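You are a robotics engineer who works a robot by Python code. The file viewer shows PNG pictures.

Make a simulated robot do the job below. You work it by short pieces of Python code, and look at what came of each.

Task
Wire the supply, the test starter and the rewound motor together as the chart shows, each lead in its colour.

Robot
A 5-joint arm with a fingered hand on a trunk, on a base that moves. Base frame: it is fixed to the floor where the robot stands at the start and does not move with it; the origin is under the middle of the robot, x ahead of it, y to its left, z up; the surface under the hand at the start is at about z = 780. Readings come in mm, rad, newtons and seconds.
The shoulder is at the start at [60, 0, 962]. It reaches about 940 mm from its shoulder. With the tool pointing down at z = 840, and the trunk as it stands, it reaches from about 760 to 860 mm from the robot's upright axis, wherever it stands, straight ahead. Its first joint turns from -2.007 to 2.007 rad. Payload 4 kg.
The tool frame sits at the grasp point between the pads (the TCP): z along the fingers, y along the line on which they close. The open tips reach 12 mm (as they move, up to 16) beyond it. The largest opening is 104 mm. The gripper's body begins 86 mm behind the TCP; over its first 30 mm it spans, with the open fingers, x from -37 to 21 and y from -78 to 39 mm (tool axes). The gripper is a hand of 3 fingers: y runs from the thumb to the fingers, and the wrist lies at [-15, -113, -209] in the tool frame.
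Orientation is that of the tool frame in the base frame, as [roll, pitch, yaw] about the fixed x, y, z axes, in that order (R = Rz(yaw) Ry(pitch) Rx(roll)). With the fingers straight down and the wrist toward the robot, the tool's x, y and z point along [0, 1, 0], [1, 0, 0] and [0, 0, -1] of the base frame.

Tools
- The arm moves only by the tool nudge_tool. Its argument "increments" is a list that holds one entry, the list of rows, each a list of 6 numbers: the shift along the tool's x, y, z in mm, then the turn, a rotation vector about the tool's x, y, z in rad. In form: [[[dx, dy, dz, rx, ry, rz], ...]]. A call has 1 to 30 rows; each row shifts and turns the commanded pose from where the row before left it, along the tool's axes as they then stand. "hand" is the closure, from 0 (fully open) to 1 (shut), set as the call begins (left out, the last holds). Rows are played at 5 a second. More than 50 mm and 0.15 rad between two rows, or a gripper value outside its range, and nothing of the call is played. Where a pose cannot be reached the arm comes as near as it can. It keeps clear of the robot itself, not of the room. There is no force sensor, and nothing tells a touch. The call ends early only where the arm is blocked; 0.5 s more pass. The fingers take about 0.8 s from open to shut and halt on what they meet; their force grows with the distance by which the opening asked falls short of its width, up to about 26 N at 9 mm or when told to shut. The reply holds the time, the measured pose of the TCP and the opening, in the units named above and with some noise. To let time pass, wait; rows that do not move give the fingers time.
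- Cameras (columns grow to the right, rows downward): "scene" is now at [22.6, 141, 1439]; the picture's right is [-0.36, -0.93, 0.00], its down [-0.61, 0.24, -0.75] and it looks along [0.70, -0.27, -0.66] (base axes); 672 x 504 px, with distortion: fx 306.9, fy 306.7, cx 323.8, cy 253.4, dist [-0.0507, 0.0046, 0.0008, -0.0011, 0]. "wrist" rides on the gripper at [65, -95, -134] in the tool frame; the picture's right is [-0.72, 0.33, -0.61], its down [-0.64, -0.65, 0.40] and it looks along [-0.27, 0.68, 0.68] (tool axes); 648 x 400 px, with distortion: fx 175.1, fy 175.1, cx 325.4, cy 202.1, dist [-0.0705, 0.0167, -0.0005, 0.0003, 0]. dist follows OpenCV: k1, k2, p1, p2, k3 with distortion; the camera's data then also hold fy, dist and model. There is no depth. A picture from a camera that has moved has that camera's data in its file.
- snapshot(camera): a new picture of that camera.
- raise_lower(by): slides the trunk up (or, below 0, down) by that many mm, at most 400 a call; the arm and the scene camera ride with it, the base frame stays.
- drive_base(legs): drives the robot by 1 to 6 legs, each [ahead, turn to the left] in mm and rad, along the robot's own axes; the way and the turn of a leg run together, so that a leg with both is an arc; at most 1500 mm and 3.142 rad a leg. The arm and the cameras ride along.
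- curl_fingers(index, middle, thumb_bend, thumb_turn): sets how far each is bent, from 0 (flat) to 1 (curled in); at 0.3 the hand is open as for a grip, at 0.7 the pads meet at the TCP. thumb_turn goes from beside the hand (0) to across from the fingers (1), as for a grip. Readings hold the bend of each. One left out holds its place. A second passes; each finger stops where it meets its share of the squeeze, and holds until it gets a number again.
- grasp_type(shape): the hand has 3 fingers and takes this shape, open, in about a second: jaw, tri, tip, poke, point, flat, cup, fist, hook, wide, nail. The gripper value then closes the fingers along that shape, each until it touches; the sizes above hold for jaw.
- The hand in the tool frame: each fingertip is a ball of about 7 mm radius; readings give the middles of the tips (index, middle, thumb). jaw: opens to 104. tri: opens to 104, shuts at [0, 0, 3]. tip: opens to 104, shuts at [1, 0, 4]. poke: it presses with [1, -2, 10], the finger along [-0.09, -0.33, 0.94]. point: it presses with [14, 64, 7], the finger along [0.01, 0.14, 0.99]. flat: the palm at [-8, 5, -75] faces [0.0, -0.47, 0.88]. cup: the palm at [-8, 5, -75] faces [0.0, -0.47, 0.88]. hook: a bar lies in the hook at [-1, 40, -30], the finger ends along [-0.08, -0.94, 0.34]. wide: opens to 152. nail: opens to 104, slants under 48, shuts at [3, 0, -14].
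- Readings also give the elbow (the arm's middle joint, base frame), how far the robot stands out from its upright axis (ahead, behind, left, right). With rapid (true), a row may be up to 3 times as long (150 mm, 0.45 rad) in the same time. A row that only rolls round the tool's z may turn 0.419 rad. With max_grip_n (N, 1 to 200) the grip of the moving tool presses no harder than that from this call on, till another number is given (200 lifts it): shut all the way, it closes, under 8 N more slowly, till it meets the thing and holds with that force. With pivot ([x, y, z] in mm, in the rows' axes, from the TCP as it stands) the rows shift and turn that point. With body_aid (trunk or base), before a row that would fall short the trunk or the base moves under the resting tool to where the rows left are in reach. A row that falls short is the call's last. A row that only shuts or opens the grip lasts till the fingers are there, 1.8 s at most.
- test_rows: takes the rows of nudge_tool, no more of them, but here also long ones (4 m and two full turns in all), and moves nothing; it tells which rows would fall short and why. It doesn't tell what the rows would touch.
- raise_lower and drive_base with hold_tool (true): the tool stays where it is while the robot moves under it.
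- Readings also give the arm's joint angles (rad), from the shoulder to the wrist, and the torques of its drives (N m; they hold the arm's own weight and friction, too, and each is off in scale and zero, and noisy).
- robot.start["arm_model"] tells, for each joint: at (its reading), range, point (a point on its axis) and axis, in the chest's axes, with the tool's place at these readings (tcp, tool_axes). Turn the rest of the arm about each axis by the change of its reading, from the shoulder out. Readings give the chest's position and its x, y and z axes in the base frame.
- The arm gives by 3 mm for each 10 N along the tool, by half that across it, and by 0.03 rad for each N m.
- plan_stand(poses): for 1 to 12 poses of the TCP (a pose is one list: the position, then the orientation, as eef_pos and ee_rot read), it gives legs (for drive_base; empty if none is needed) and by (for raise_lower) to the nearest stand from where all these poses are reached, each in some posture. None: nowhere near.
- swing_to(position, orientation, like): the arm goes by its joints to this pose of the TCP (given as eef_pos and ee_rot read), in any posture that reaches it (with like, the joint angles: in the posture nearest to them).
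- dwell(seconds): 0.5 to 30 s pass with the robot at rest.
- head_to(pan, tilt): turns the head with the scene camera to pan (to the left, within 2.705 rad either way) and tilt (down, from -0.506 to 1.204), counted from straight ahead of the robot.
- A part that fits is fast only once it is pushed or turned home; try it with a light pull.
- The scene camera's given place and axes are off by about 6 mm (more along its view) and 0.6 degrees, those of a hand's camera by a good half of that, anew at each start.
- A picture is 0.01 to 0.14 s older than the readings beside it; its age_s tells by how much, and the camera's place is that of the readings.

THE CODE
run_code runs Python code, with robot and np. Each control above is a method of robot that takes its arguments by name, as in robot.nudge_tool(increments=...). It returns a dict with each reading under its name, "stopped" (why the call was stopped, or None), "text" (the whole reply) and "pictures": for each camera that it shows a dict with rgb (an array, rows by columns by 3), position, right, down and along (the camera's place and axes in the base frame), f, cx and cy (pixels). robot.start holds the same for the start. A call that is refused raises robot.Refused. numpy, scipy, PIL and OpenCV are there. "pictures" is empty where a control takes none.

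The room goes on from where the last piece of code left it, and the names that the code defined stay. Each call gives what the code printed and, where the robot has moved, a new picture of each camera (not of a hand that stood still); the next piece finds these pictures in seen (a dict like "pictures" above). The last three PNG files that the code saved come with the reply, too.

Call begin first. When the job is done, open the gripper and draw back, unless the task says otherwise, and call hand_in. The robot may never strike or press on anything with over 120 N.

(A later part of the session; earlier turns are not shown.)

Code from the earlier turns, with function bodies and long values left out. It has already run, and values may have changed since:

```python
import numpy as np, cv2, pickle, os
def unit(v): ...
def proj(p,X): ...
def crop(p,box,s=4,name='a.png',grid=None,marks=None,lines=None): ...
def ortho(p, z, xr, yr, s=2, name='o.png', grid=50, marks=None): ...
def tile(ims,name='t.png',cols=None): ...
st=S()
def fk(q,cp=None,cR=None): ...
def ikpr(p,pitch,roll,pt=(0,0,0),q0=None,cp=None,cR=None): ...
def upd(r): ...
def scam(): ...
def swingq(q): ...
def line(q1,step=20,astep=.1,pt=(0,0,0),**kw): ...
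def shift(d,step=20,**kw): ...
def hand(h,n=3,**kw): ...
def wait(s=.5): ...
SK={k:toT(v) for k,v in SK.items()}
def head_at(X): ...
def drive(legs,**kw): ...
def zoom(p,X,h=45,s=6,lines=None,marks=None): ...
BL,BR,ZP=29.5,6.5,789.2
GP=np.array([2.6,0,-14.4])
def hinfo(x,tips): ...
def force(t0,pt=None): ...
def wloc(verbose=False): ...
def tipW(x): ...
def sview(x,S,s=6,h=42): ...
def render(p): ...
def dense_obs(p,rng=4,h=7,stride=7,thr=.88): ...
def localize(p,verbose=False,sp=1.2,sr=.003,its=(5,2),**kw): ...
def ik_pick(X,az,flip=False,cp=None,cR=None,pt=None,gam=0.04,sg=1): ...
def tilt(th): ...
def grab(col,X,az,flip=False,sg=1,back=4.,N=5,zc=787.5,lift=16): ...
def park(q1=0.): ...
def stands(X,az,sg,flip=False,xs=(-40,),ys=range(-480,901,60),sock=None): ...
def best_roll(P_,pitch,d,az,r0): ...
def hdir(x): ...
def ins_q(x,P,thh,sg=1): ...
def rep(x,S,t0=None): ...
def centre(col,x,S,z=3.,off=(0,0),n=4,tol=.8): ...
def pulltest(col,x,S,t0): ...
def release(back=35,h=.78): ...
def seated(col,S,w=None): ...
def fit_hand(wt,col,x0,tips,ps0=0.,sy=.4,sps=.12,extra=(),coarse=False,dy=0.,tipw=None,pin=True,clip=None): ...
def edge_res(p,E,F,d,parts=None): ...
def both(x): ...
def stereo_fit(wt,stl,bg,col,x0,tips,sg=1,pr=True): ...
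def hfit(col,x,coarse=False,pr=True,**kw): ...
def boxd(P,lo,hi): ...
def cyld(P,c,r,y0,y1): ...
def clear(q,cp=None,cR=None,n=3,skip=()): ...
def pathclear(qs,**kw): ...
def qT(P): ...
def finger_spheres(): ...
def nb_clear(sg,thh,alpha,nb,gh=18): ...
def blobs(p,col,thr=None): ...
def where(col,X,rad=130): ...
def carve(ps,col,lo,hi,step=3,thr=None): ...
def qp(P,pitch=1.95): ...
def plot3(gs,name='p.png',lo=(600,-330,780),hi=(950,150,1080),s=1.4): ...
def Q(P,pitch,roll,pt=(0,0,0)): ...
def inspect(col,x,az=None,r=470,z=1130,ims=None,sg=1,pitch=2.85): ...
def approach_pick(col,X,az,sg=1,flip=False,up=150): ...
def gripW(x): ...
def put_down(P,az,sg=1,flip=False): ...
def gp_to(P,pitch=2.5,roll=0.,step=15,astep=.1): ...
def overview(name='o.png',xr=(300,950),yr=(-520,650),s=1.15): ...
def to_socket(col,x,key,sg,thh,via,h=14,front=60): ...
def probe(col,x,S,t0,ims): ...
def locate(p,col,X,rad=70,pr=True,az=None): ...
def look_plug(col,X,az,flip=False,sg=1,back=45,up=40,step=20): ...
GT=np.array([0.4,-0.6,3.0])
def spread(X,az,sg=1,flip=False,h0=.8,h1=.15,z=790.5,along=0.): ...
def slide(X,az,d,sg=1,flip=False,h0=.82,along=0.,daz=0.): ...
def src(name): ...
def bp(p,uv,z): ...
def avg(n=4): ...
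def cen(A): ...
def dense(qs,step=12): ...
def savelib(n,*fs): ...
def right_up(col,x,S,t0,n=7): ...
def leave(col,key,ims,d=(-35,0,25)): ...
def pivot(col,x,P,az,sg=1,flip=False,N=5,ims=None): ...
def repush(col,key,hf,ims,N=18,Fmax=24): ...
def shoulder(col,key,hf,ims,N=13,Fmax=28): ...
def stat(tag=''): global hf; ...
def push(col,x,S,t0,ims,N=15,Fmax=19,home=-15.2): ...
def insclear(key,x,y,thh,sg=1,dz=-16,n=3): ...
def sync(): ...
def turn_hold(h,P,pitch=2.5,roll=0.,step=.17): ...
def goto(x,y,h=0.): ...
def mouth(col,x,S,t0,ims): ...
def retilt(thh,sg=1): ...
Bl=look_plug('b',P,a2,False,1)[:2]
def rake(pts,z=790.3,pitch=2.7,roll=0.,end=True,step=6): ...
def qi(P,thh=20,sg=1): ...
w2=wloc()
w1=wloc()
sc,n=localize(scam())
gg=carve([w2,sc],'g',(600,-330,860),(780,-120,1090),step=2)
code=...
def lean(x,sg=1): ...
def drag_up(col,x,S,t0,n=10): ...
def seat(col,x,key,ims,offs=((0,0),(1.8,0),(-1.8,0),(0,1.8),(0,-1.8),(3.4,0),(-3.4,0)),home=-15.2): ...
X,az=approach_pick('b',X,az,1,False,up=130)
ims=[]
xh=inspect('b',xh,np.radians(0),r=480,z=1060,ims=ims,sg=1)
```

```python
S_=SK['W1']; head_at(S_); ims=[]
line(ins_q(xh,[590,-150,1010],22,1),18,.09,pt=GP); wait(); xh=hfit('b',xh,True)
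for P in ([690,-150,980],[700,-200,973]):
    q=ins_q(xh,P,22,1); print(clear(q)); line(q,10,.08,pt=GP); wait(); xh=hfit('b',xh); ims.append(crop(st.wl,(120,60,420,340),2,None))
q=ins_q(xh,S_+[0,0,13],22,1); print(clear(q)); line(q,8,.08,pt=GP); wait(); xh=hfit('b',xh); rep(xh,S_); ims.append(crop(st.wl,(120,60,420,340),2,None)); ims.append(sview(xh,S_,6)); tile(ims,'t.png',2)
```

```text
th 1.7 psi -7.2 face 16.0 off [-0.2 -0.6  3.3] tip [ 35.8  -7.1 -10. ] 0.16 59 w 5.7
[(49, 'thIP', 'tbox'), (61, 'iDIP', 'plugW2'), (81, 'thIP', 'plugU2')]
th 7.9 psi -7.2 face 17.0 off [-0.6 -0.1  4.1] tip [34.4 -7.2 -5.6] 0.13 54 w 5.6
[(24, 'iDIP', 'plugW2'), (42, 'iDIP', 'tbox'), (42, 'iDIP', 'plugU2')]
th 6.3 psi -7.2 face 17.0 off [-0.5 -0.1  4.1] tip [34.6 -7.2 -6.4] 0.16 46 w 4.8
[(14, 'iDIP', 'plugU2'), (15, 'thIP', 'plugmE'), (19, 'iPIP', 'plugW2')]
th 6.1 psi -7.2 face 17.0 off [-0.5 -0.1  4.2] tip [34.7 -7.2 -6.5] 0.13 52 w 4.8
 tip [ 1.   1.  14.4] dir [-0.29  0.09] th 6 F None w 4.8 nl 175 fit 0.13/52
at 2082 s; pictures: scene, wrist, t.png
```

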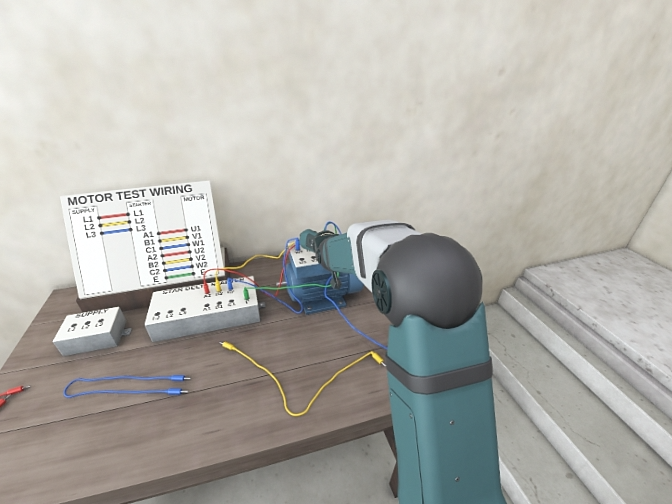

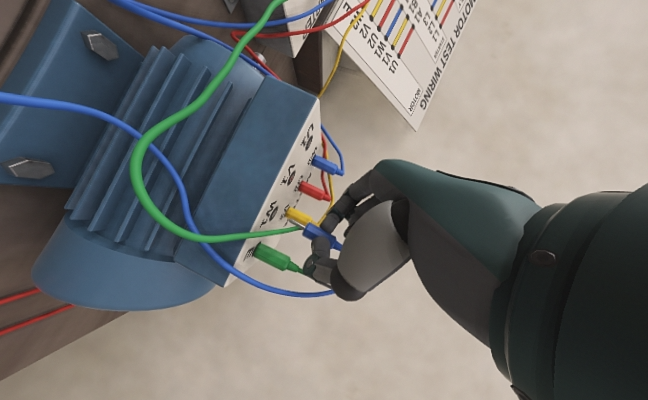

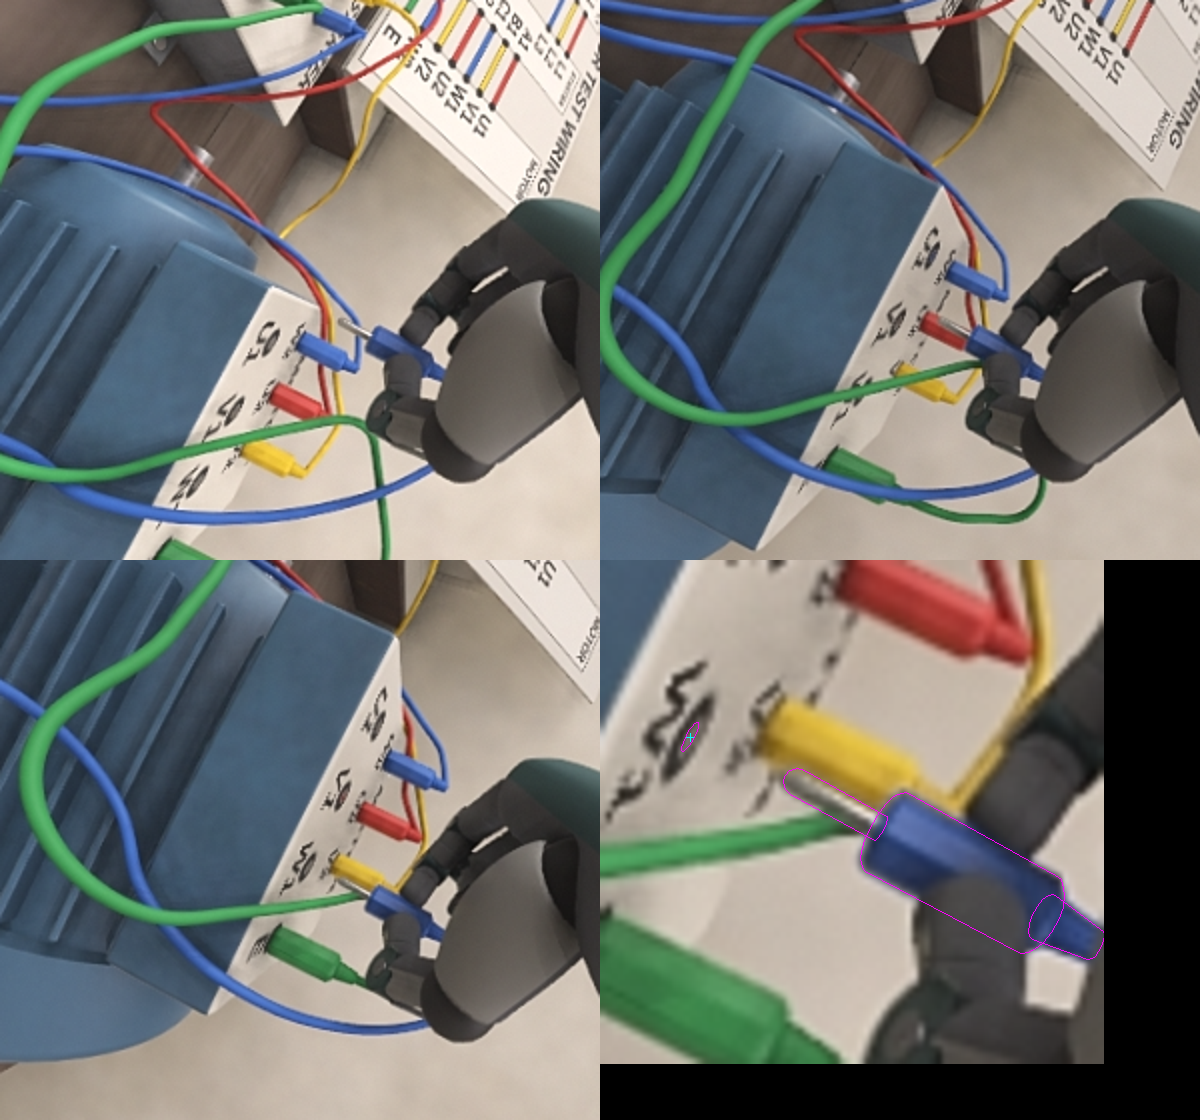

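```python
ims=[]; xh,ok=seat('b',xh,'W1',ims,offs=((0,0),)); print(hinfo(xh,st.tips)); ims.append(sview(xh,S_,4)); tile(ims,'t.png')
```

```text
tip [-0.8 -0.9  4.2] dir [-0.27  0.07] th 7 F None w 4.8 nl 156 fit 0.14/56
 tip [-0.1 -0.2  4.1] dir [-0.27  0.07] th 7 F None w 4.8 nl 155 fit 0.11/53
 tip [ 0.3 -0.1  2.2] dir [-0.27  0.07] th 7 F [-0.8 -0.   0.7] w 4.8 nl 154 fit 0.12/54
 tip [ 0.9 -0.4  0.7] dir [-0.26  0.06] th 9 F [0.3 0.  1.2] w 4.8 nl 155 fit 0.14/53
 tip [-1.3 -0.1 -0.7] dir [-0.29  0.08] th 6 F [-0.1  0.2  3.9] w 4.9 nl 152 fit 0.20/54
 tip [-0.5  0.2 -0.8] dir [-0.24  0.05] th 10 F [-0.4 -1.5  1.2] w 5.0 nl 150 fit 0.12/51
 tip [-1.2  1.  -1.2] dir [-0.2   0.01] th 13 F [-2.4 -3.   3.4] w 4.3 nl 159 fit 0.13/52
 tip [-1.3  0.6 -1.2] dir [-0.16 -0.03] th 17 F [ 1.3 -3.1  2.8] w 4.5 nl 163 fit 0.15/56
 tip [-1.1  0.5 -1.4] dir [-0.1  -0.09] th 21 F [-0.8 -3.4  2.5] w 2.9 nl 162 fit 0.16/54
 tip [-1.1  0.5 -1.7] dir [-0.09 -0.1 ] th 22 F [-1.5 -3.6  4.4] w 2.9 nl 164 fit 0.18/55
not in with (0, 0)
th 5.8 psi -7.1 face 15.1 off [-0.5 -0.4  3.9] tip [34.5 -7.  -6.7]
at 2119 s; pictures: scene, wrist, t.png
```

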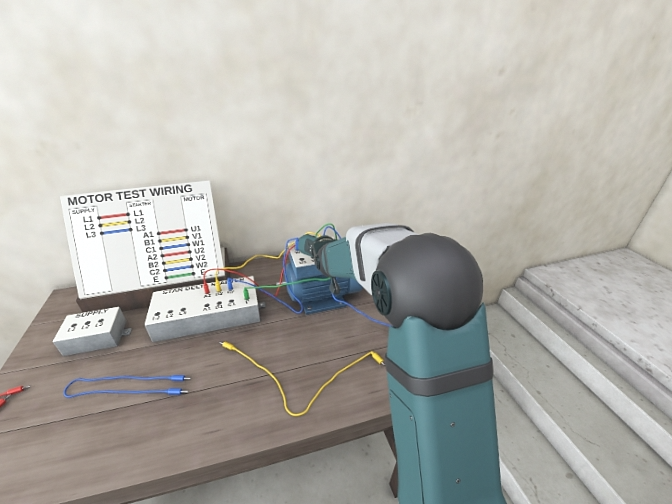

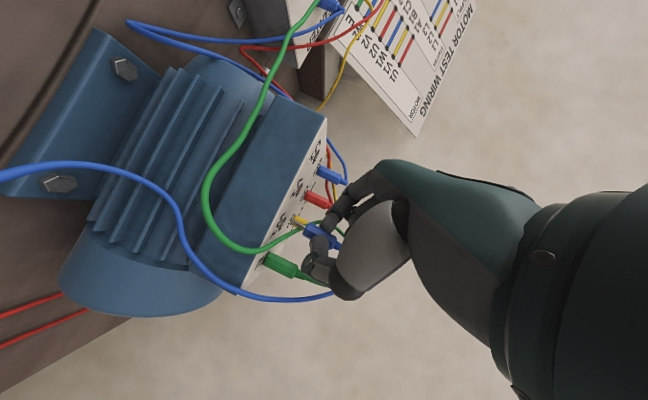

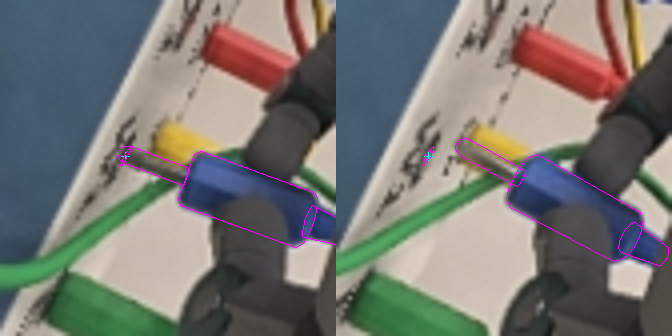

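```python
print(st.w,st.tips[[0,2]].ravel())
line(ins_q(xh,[700,-205,978],22,1),8,.08,pt=GP); line(ins_q(xh,[680,-150,990],22,1),12,.08,pt=GP); line(ins_q(xh,[580,-130,985],22,1),15,.08,pt=GP); print(st.w)
gp_to([510,-110,920],2.3,0.,14,.09); P=np.array([555.,-75,ZP]); a2=np.radians(76); print(tilt(ik_pick(P,a2)[1]),st.w); wait(); w=wloc(); head_at([550,-200,800]); wait()
```

```text
4.4 [  3.5   8.4 -12.5   5.  -13.8 -15. ]
5.7
19.50570522338749 5.7
at 2135 s; pictures: scene, wrist
```

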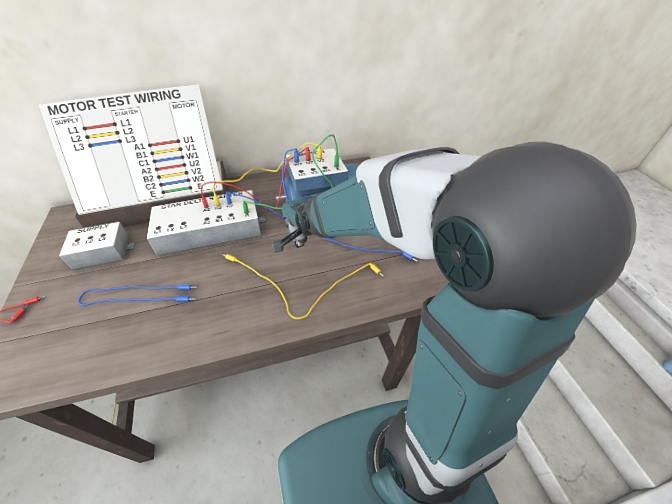

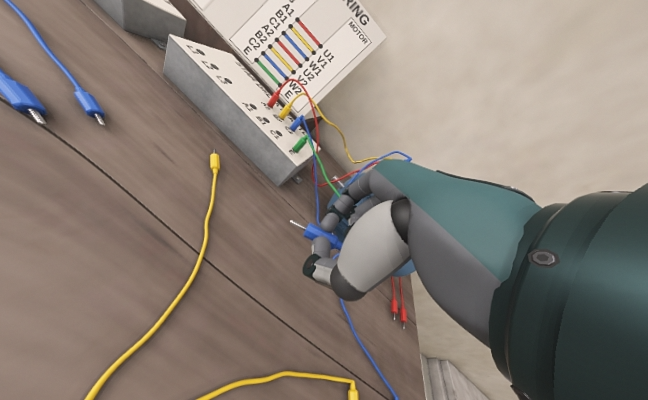

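```python
sc=overview('o.png',(300,760),(-530,250),1.4)
P=np.array([440.,150,ZP]); a2=np.radians(98); print(tilt(ik_pick(P,a2)[1]))
gp_to([470,40,880],2.35,0.3,14,.09); gp_to([445,150,850],2.35,0.5,12,.09); hand(1.0,2,max_grip_n=6); put_down(P,a2,1,False)
Bl=look_plug('b',P,a2,False,1)[:2]; shift([0,0,100],25); gp_to([540,-160,1040],2.2,-.7,25,.12); wait(); w1=wloc(); gp_to([570,-330,1060],2.4,0.,25,.12); wait(); w2=wloc()
park(1.0); sc=overview('o2.png',(300,760),(-530,250),1.4); zoom(sc,np.array([700,-160,900.]),75,6).save('b.png')
```

```text
24.534493500607333
down [ 2.2  1.5 -1.7]
plug [441.5 144.4] 131.3 rms 0.045 others []
at 2161 s; pictures: scene, wrist, o.png, o2.png, b.png
```

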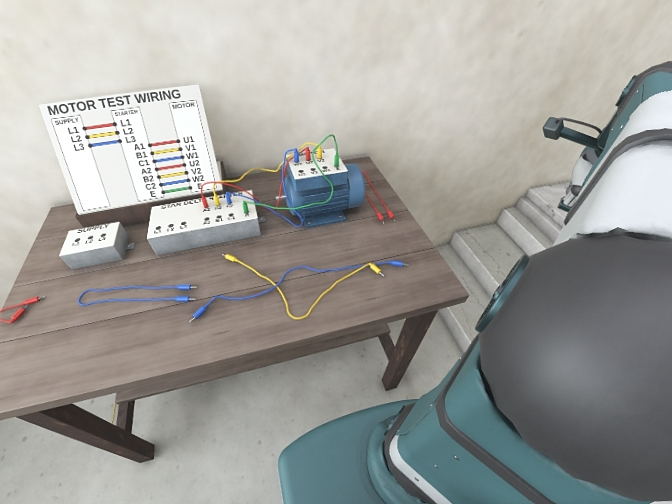

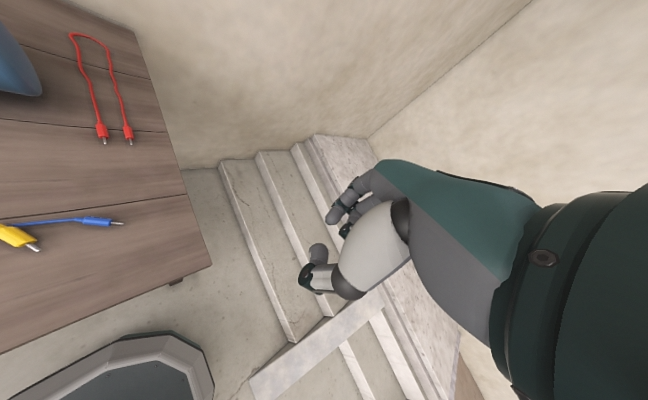

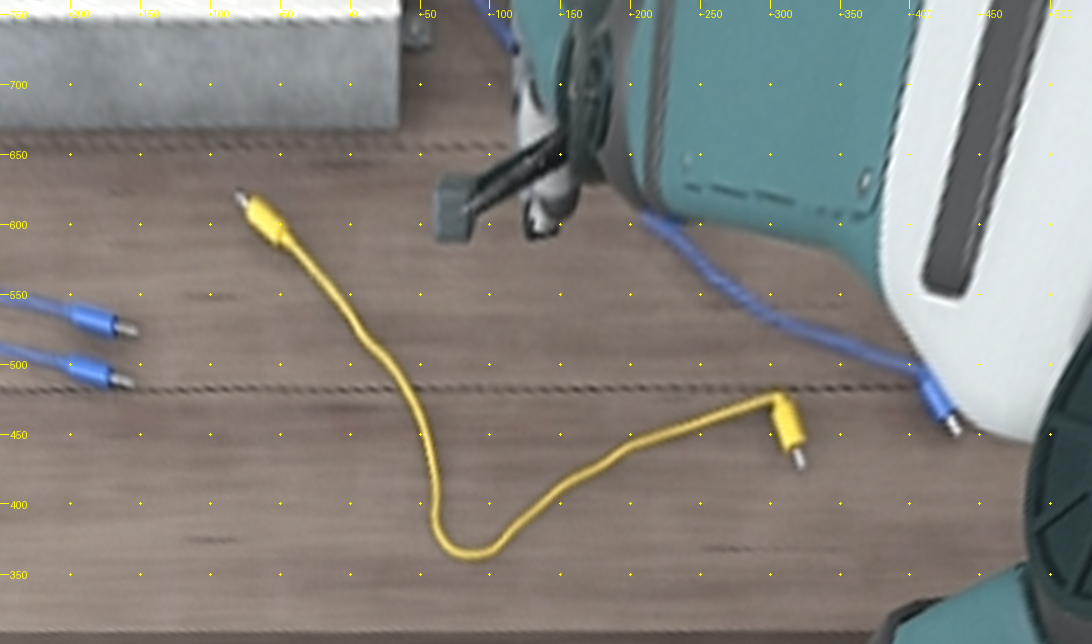

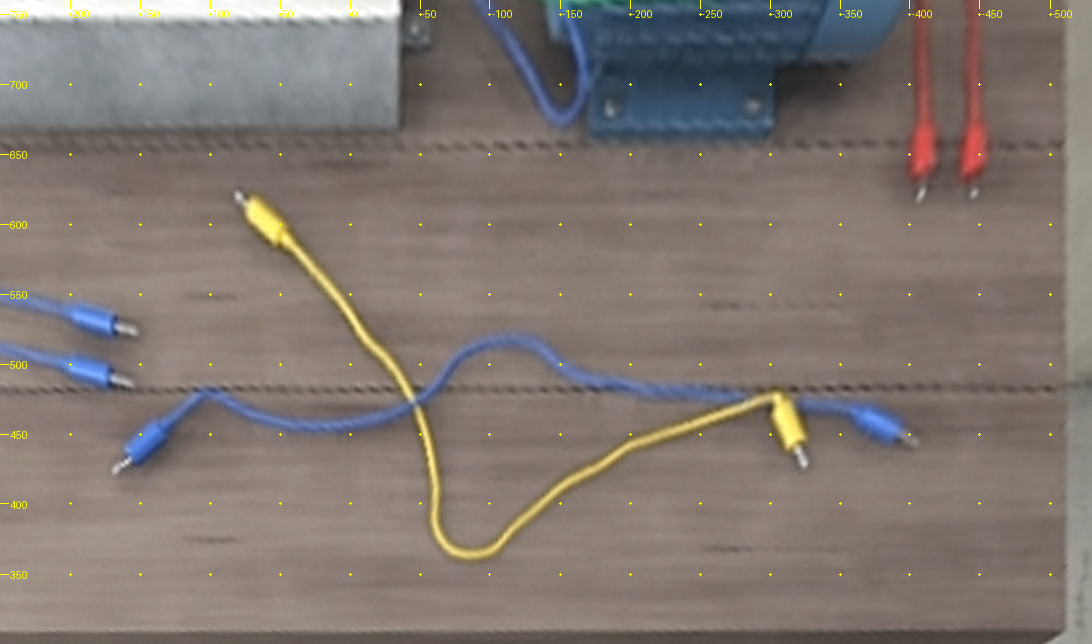

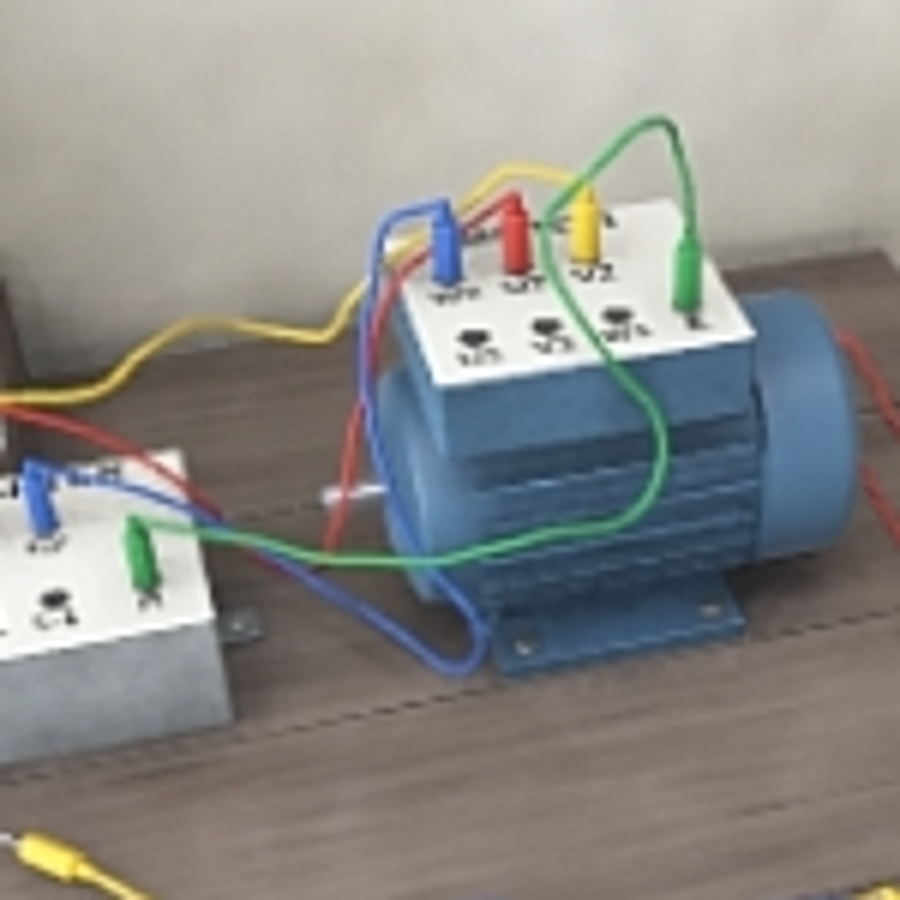

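```python
park(0.); drive([[115,0]]); print(st.base)
swingq(Q([600,-100,1000],2.3,0,GP)); wait(); wa=wloc(); gp_to([600,-160,960],2.1,-.5,20,.1); wait(); wb=wloc(); head_at([660,-120,890]); park(.9); wait(); sc,n=localize(scam())
gg=carve([wa,wb,sc],'g',(590,-200,840),(720,-30,940),step=2)
for y in range(-190,-39,15):
    m=gg[abs(gg[:,1]-y)<1.5]
    if len(m): print(y,np.median(m,0).round(),m.std(0).round(),len(m))
for pit in (2.1,2.3,2.45): print(pit,clear(Q([655,-100,872],pit,0,GP),n=4))
for P,pit in (([660,-110,1000],2.3),([720,-170,1090],2.2),([810,-185,1070],2.2),([850,-185,1000],2.3),([860,-185,965],2.35)):
    q,e=ikpr(np.array(P,float),pit,0,pt=GP); print(P,q.round(2),round(e),clear(q))
tile([crop(wa,(100,60,420,330),2,None),crop(wb,(100,60,420,330),2,None)],'a.png')
```

```text
[  78.54  -183.868   -0.01 ]
-145 [ 654. -144.  876.] [5. 1. 4.] 33
-130 [ 654. -130.  878.] [8. 0. 7.] 45
-115 [ 660. -114.  878.] [8. 1. 7.] 83
-100 [ 664. -100.  878.] [8. 0. 6.] 38
-85 [670. -86. 876.] [10.  1.  9.] 87
-70 [684. -70. 877.] [11.  0.  9.] 66
-55 [690. -56. 879.] [11.  1.  9.] 130
-40 [692. -40. 884.] [10.  0.  8.] 49
2.1 [(11, 'mPIP', 'motor'), (24, 'palm3', 'tbox'), (49, 'iDIP', 'shaft'), (63, 'iDIP', 'starter')]
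2.3 [(7, 'palm4', 'motor'), (23, 'palm3', 'tbox'), (42, 'iPIP', 'shaft'), (60, 'iDIP', 'starter')]
2.45 [(5, 'palm4', 'motor'), (23, 'palm3', 'tbox'), (34, 'iPIP', 'shaft'), (57, 'iDIP', 'starter')]
[660, -110, 1000] [-0.12  0.03  2.03  0.24  0.  ] 0 [(60, 'iDIP', 'tbox'), (80, 'iPIP', 'plugW2'), (86, 'iDIP', 'motor')]
[720, -170, 1090] [-0.01  0.08  1.75  0.36  0.  ] 0 [(90, 'thIP', 'table'), (98, 'iDIP', 'plugW2'), (104, 'iDIP', 'plugU2')]
[810, -185, 1070] [0.01 0.36 1.45 0.39 0.  ] 0 [(61, 'thIP', 'plugW2'), (64, 'thIP', 'plugU2'), (80, 'thIP', 'plugV2')]
[850, -185, 1000] [0.01 0.56 1.29 0.45 0.  ] 0 [(33, 'thIP', 'tbox'), (37, 'thenar2', 'plugW2'), (41, 'thenar2', 'plugU2')]
[860, -185, 965] [0.01 0.64 1.24 0.47 0.  ] 0 [(10, 'thIP', 'tbox'), (35, 'thenar', 'plugW2'), (39, 'thenar', 'plugU2')]
at 2174 s; pictures: scene, wrist, a.png
```

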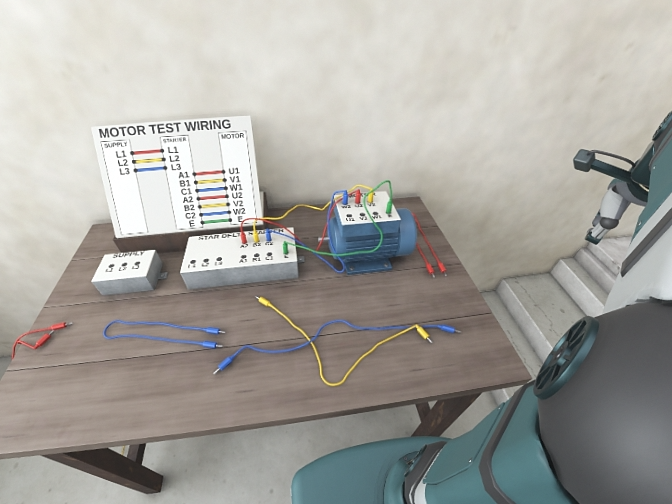

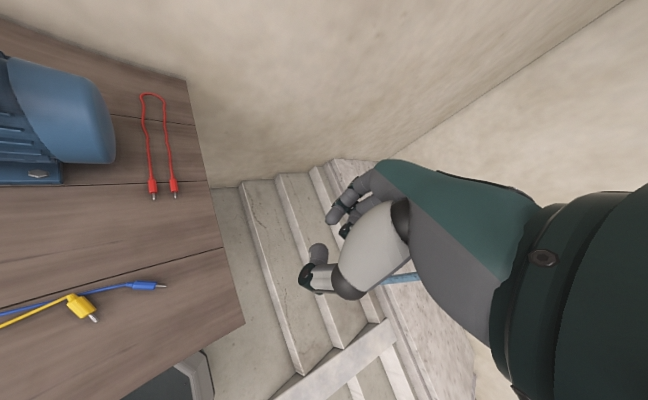

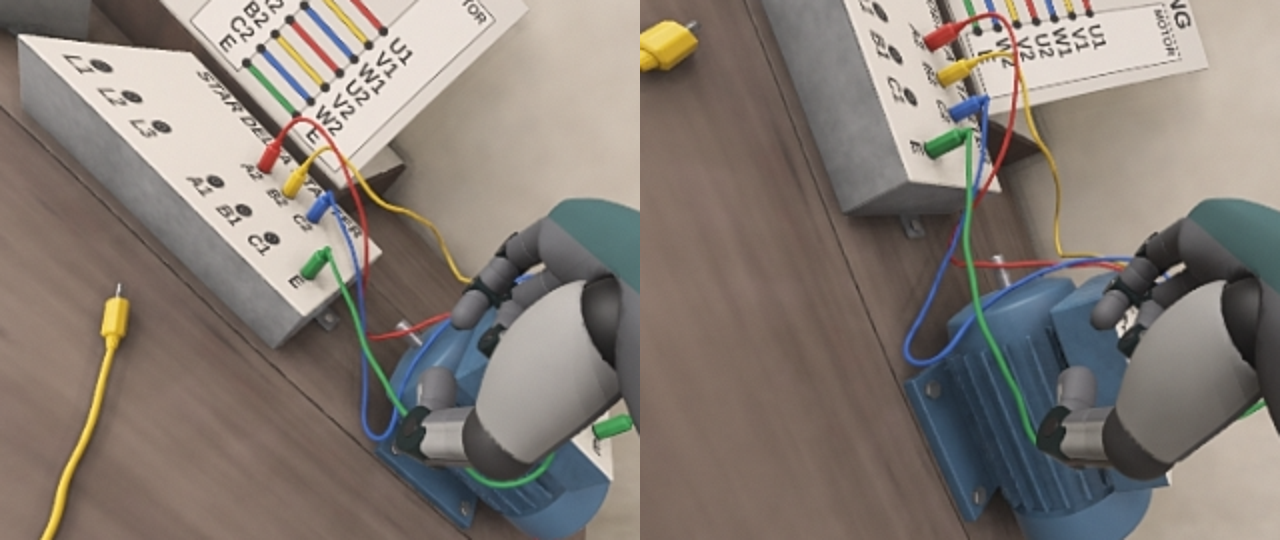

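```python
G=np.array([671.,-80,863]); print(clear(Q(G,2.25,0,GP),n=4)); swingq(Q(G+[-10,0,110],2.25,0,GP)); hand(.62,4,max_grip_n=12)
gp_to(G+[0,0,35],2.25,0,12); wait(); w=wloc(); ims=[crop(w,(220,130,400,310),2.5,None,marks=[proj(w,G+[0,0,14])])]
gp_to(G,2.25,0,7); wait(); w=wloc(); ims.append(crop(w,(220,130,400,310),2.5,None)); hand(1.0,6); print(st.w)
gp_to(G+[-12,-5,50],2.25,0,10); wait(); w=wloc(); ims.append(crop(w,(220,130,400,310),2.5,None)); tile(ims,'t.png')
```

```text
[(22, 'palm3', 'motor'), (30, 'iDIP', 'shaft'), (38, 'iDIP', 'starter'), (38, 'palm2', 'tbox')]
0.0
at 2189 s; pictures: scene, wrist, t.png
```

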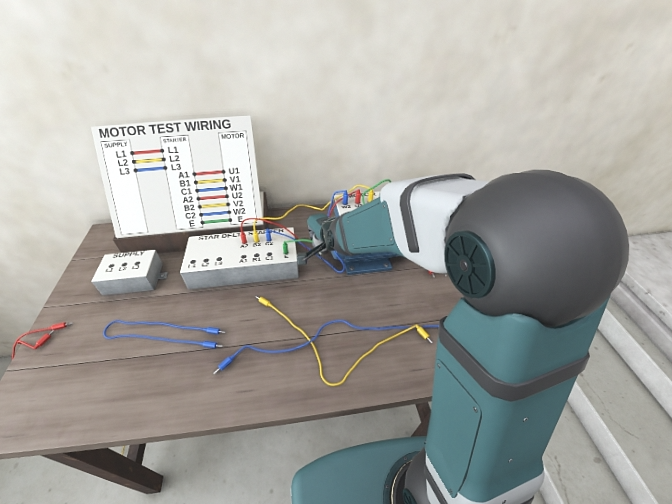

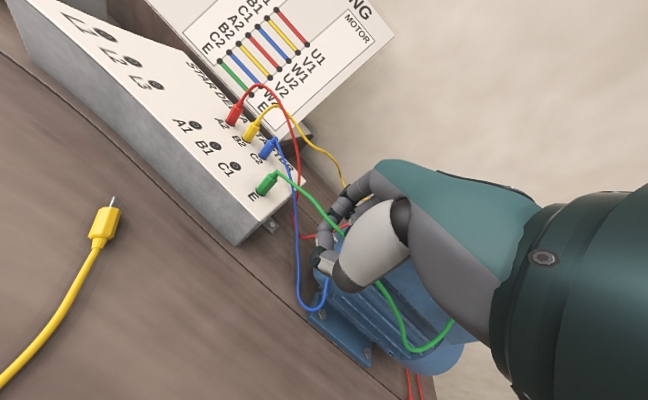

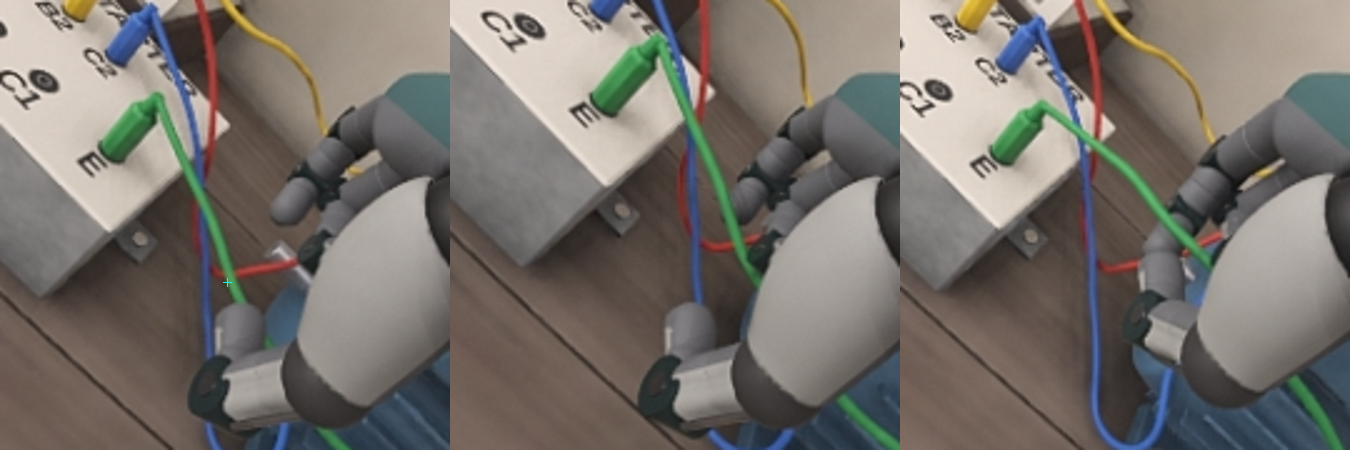

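```python
ims=[]; head_at([740,-200,1000])
for P,pit in (([645,-120,1000],2.25),([665,-175,1100],2.25),([740,-195,1125],2.25),([815,-195,1090],2.25)):
    gp_to(P,pit,0,12); wait(); w=wloc(); ims.append(crop(w,(100,100,420,400),1.9,None))
tile(ims,'t.png',2)
```

```text
at 2213 s; pictures: scene, wrist, t.png
```

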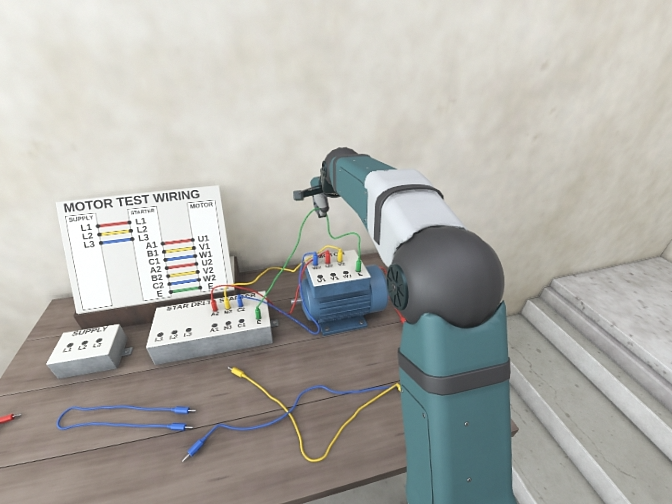

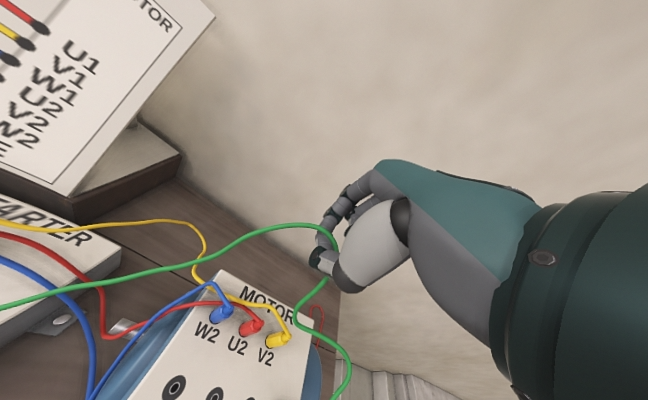

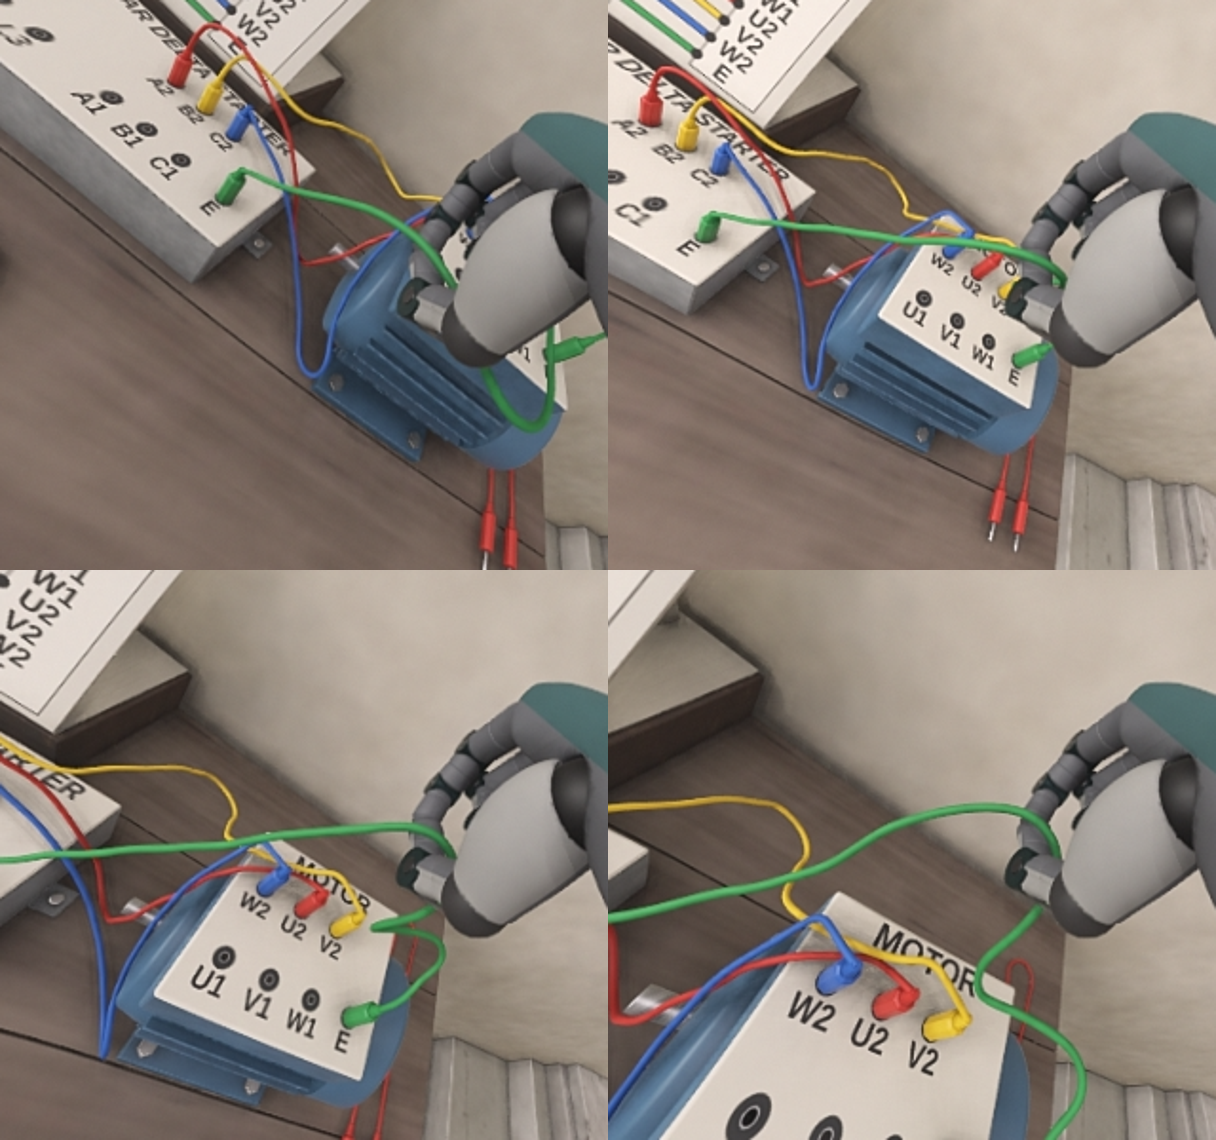

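```python
ims=[]
for P,pit in (([875,-195,1030],2.25),([895,-195,955],2.3)):
    q=Q(P,pit,0,GP); print(clear(q)); line(q,10,pt=GP); wait(); w=wloc(); ims.append(crop(w,(100,100,420,400),1.9,None))
hand(.45,6); w=wloc(); ims.append(crop(w,(100,100,420,400),1.9,None))
gp_to([890,-195,1000],2.3,0,8); wait(); w=wloc(); ims.append(crop(w,(100,100,420,400),1.9,None)); tile(ims,'t.png',2)
```

```text
[(67, 'thIP', 'tbox'), (72, 'thIP', 'plugU2'), (73, 'thIP', 'plugW2')]
[(35, 'thenar2', 'tbox'), (43, 'flange', 'plugU2'), (48, 'flange', 'plugV2')]
at 2229 s; pictures: scene, wrist, t.png
```

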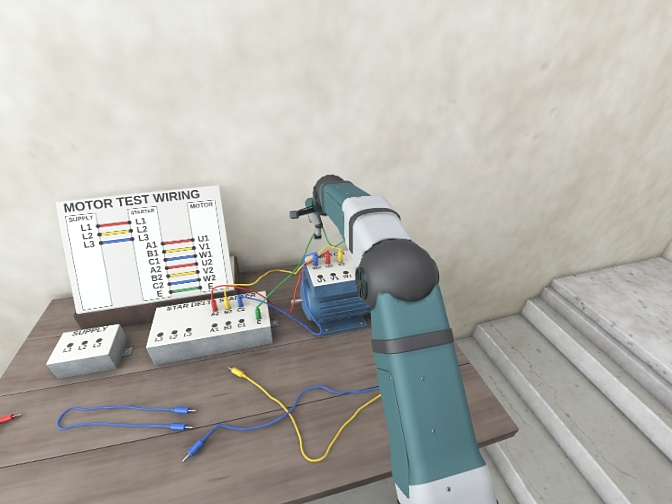

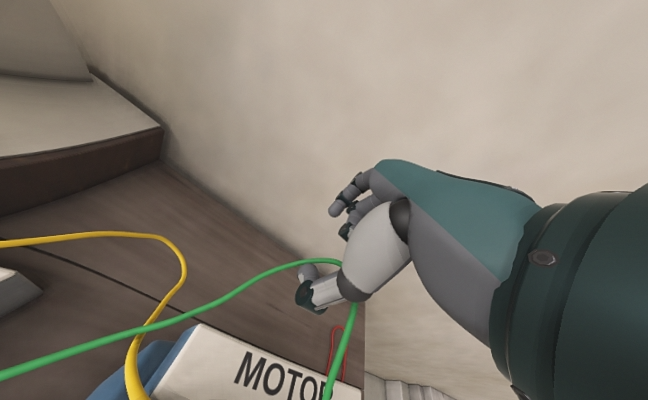

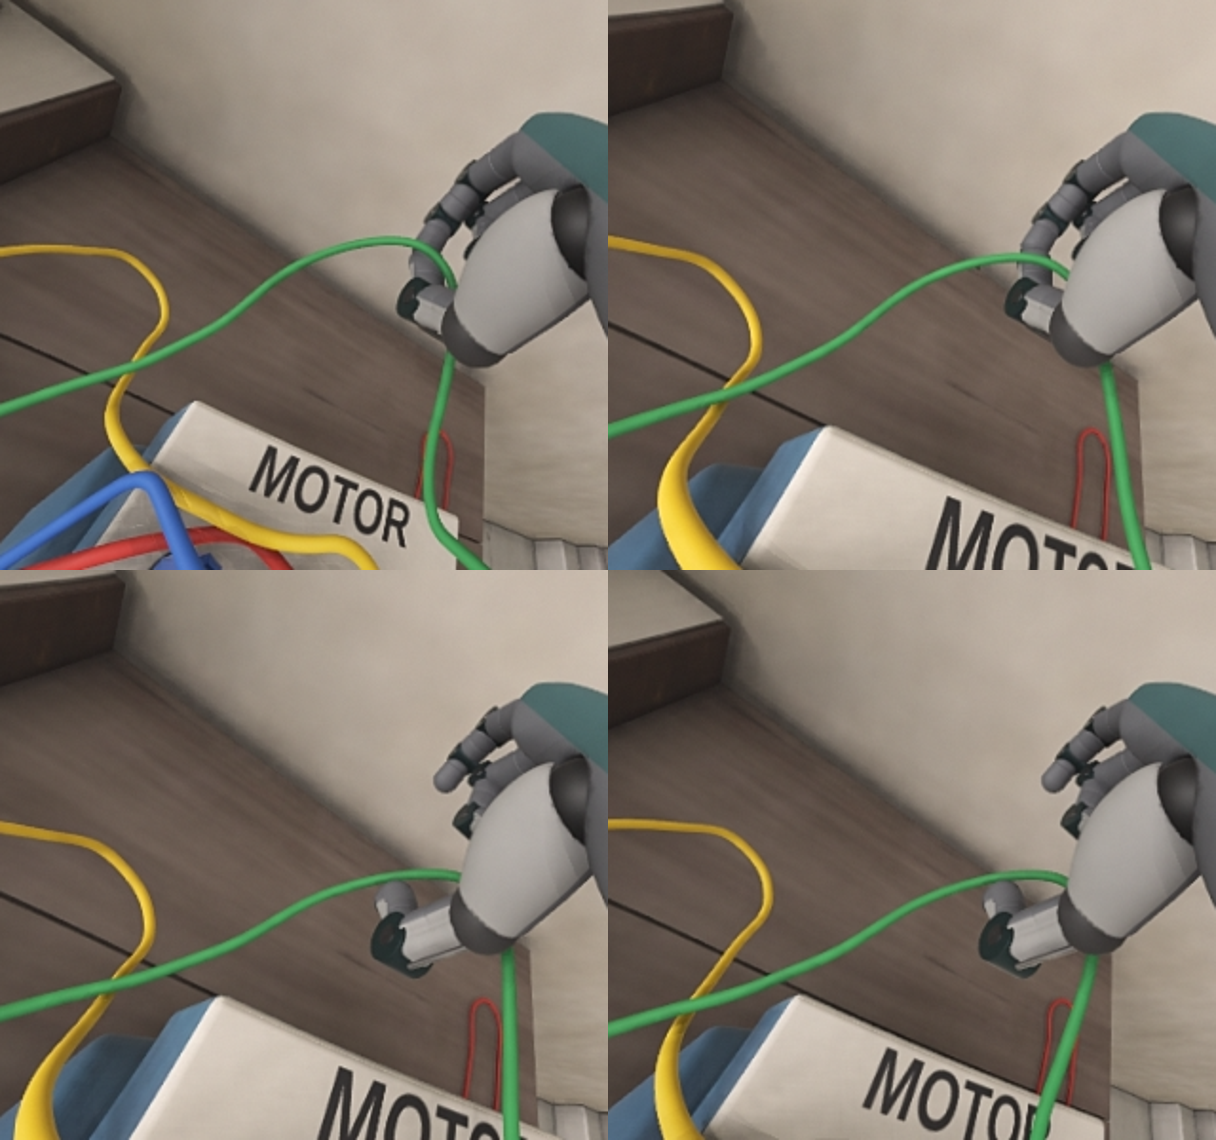

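```python
q,e=ikpr(np.array([890.,-195,985]),2.45,0,pt=GP); print(q,e,clear(q)); assert e<1; line(q,8,.05,pt=GP)
upd(robot.grasp_type(shape='tip')); wait(); w=wloc(); ims=[crop(w,(100,100,420,400),1.9,None)]
gp_to([875,-195,1040],2.35,0,8); wait(); w=wloc(); ims.append(crop(w,(100,100,420,400),1.9,None)); tile(ims,'t.png',2)
```

```text
[0.023 0.823 0.835 0.792 0.   ] 1.6077746776921858e-13 [(48, 'thIP', 'tbox'), (59, 'palm4', 'wall'), (73, 'thenar2', 'plugU2')]
at 2234 s; pictures: scene, wrist, t.png
```

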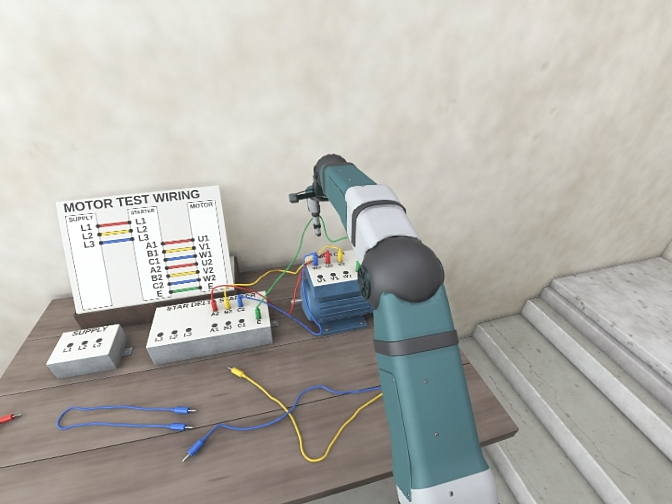

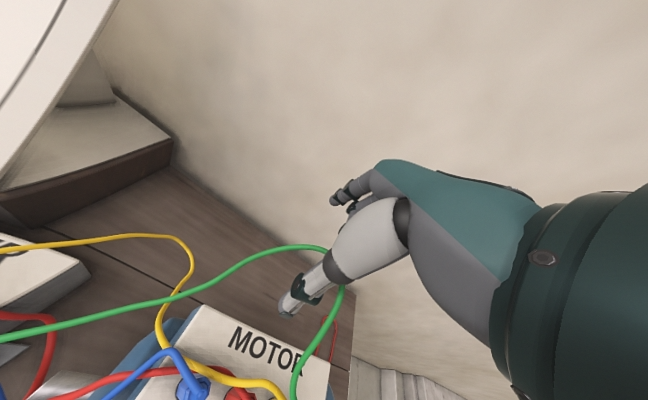

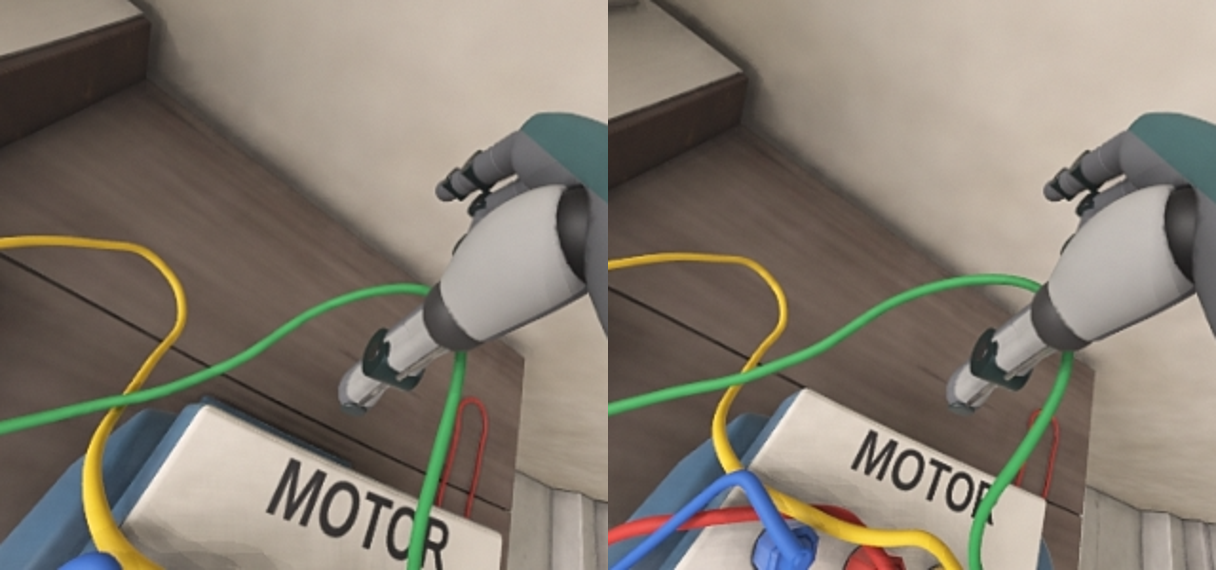

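```python
ims=[]
for P,pit in (([850,-195,1045],2.4),([825,-195,1052],2.45),([800,-195,1060],2.5)):
    q=Q(P,pit,0,GP); p_,R_=fk(q); print('thumb tip',(p_+R_@st.tips[2]).round()); line(q,6,pt=GP); wait(); w=wloc(); ims.append(crop(w,(100,100,420,400),1.6,None))
tile(ims,'t.png',3)
```

```text
thumb tip [ 792. -195. 1025.]
thumb tip [ 766. -195. 1035.]
thumb tip [ 741. -195. 1046.]
at 2240 s; pictures: scene, wrist, t.png
```

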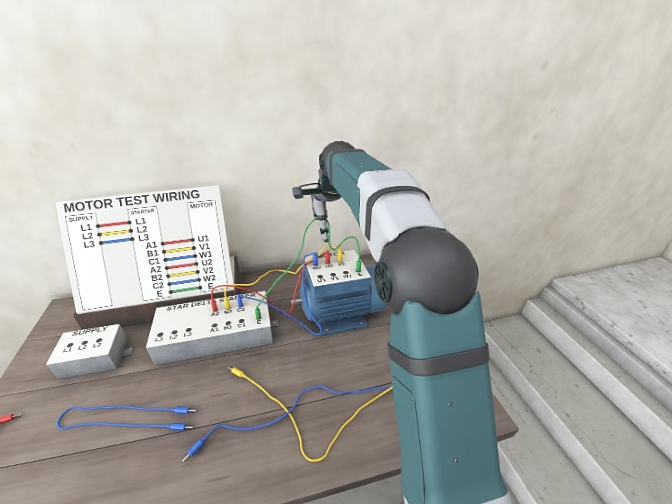

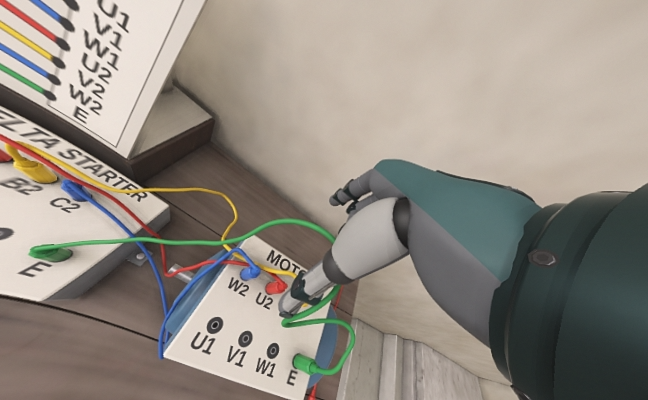

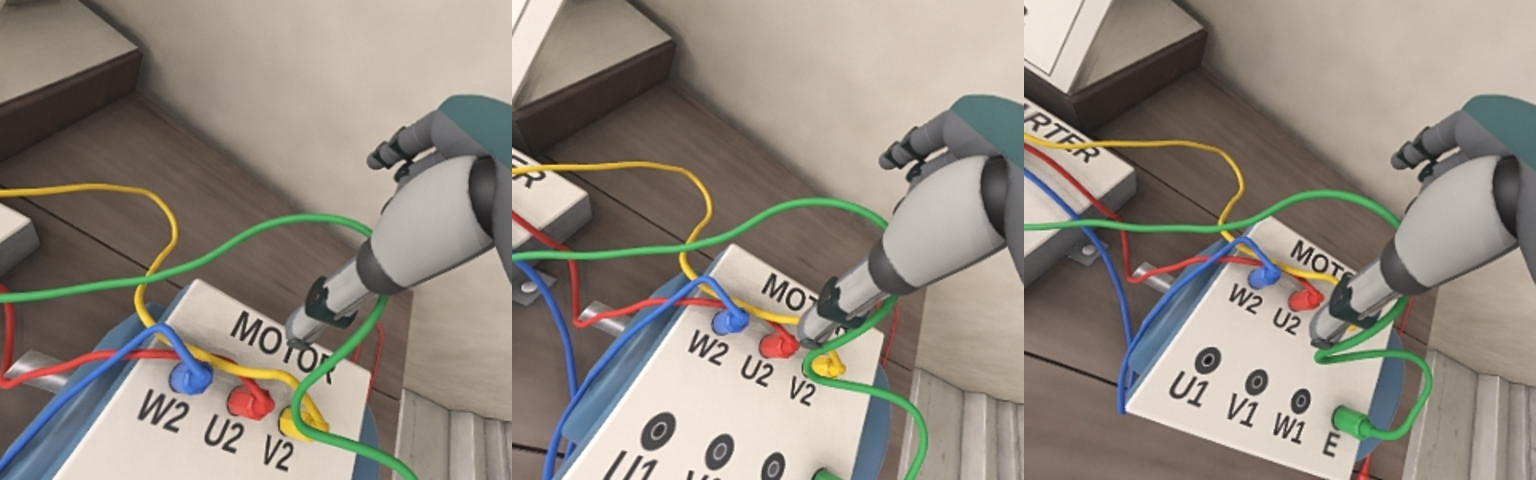

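```python
ims=[]
for P,pit in (([750,-195,1075],2.55),([700,-195,1085],2.6),([650,-195,1095],2.65),([620,-195,1160],2.65)):
    q=Q(P,pit,0,GP); line(q,8,pt=GP); wait(); w=wloc(); ims.append(crop(w,(100,60,420,360),1.9,None))
tile(ims,'t.png',2)
```

```text
at 2250 s; pictures: scene, wrist, t.png
```

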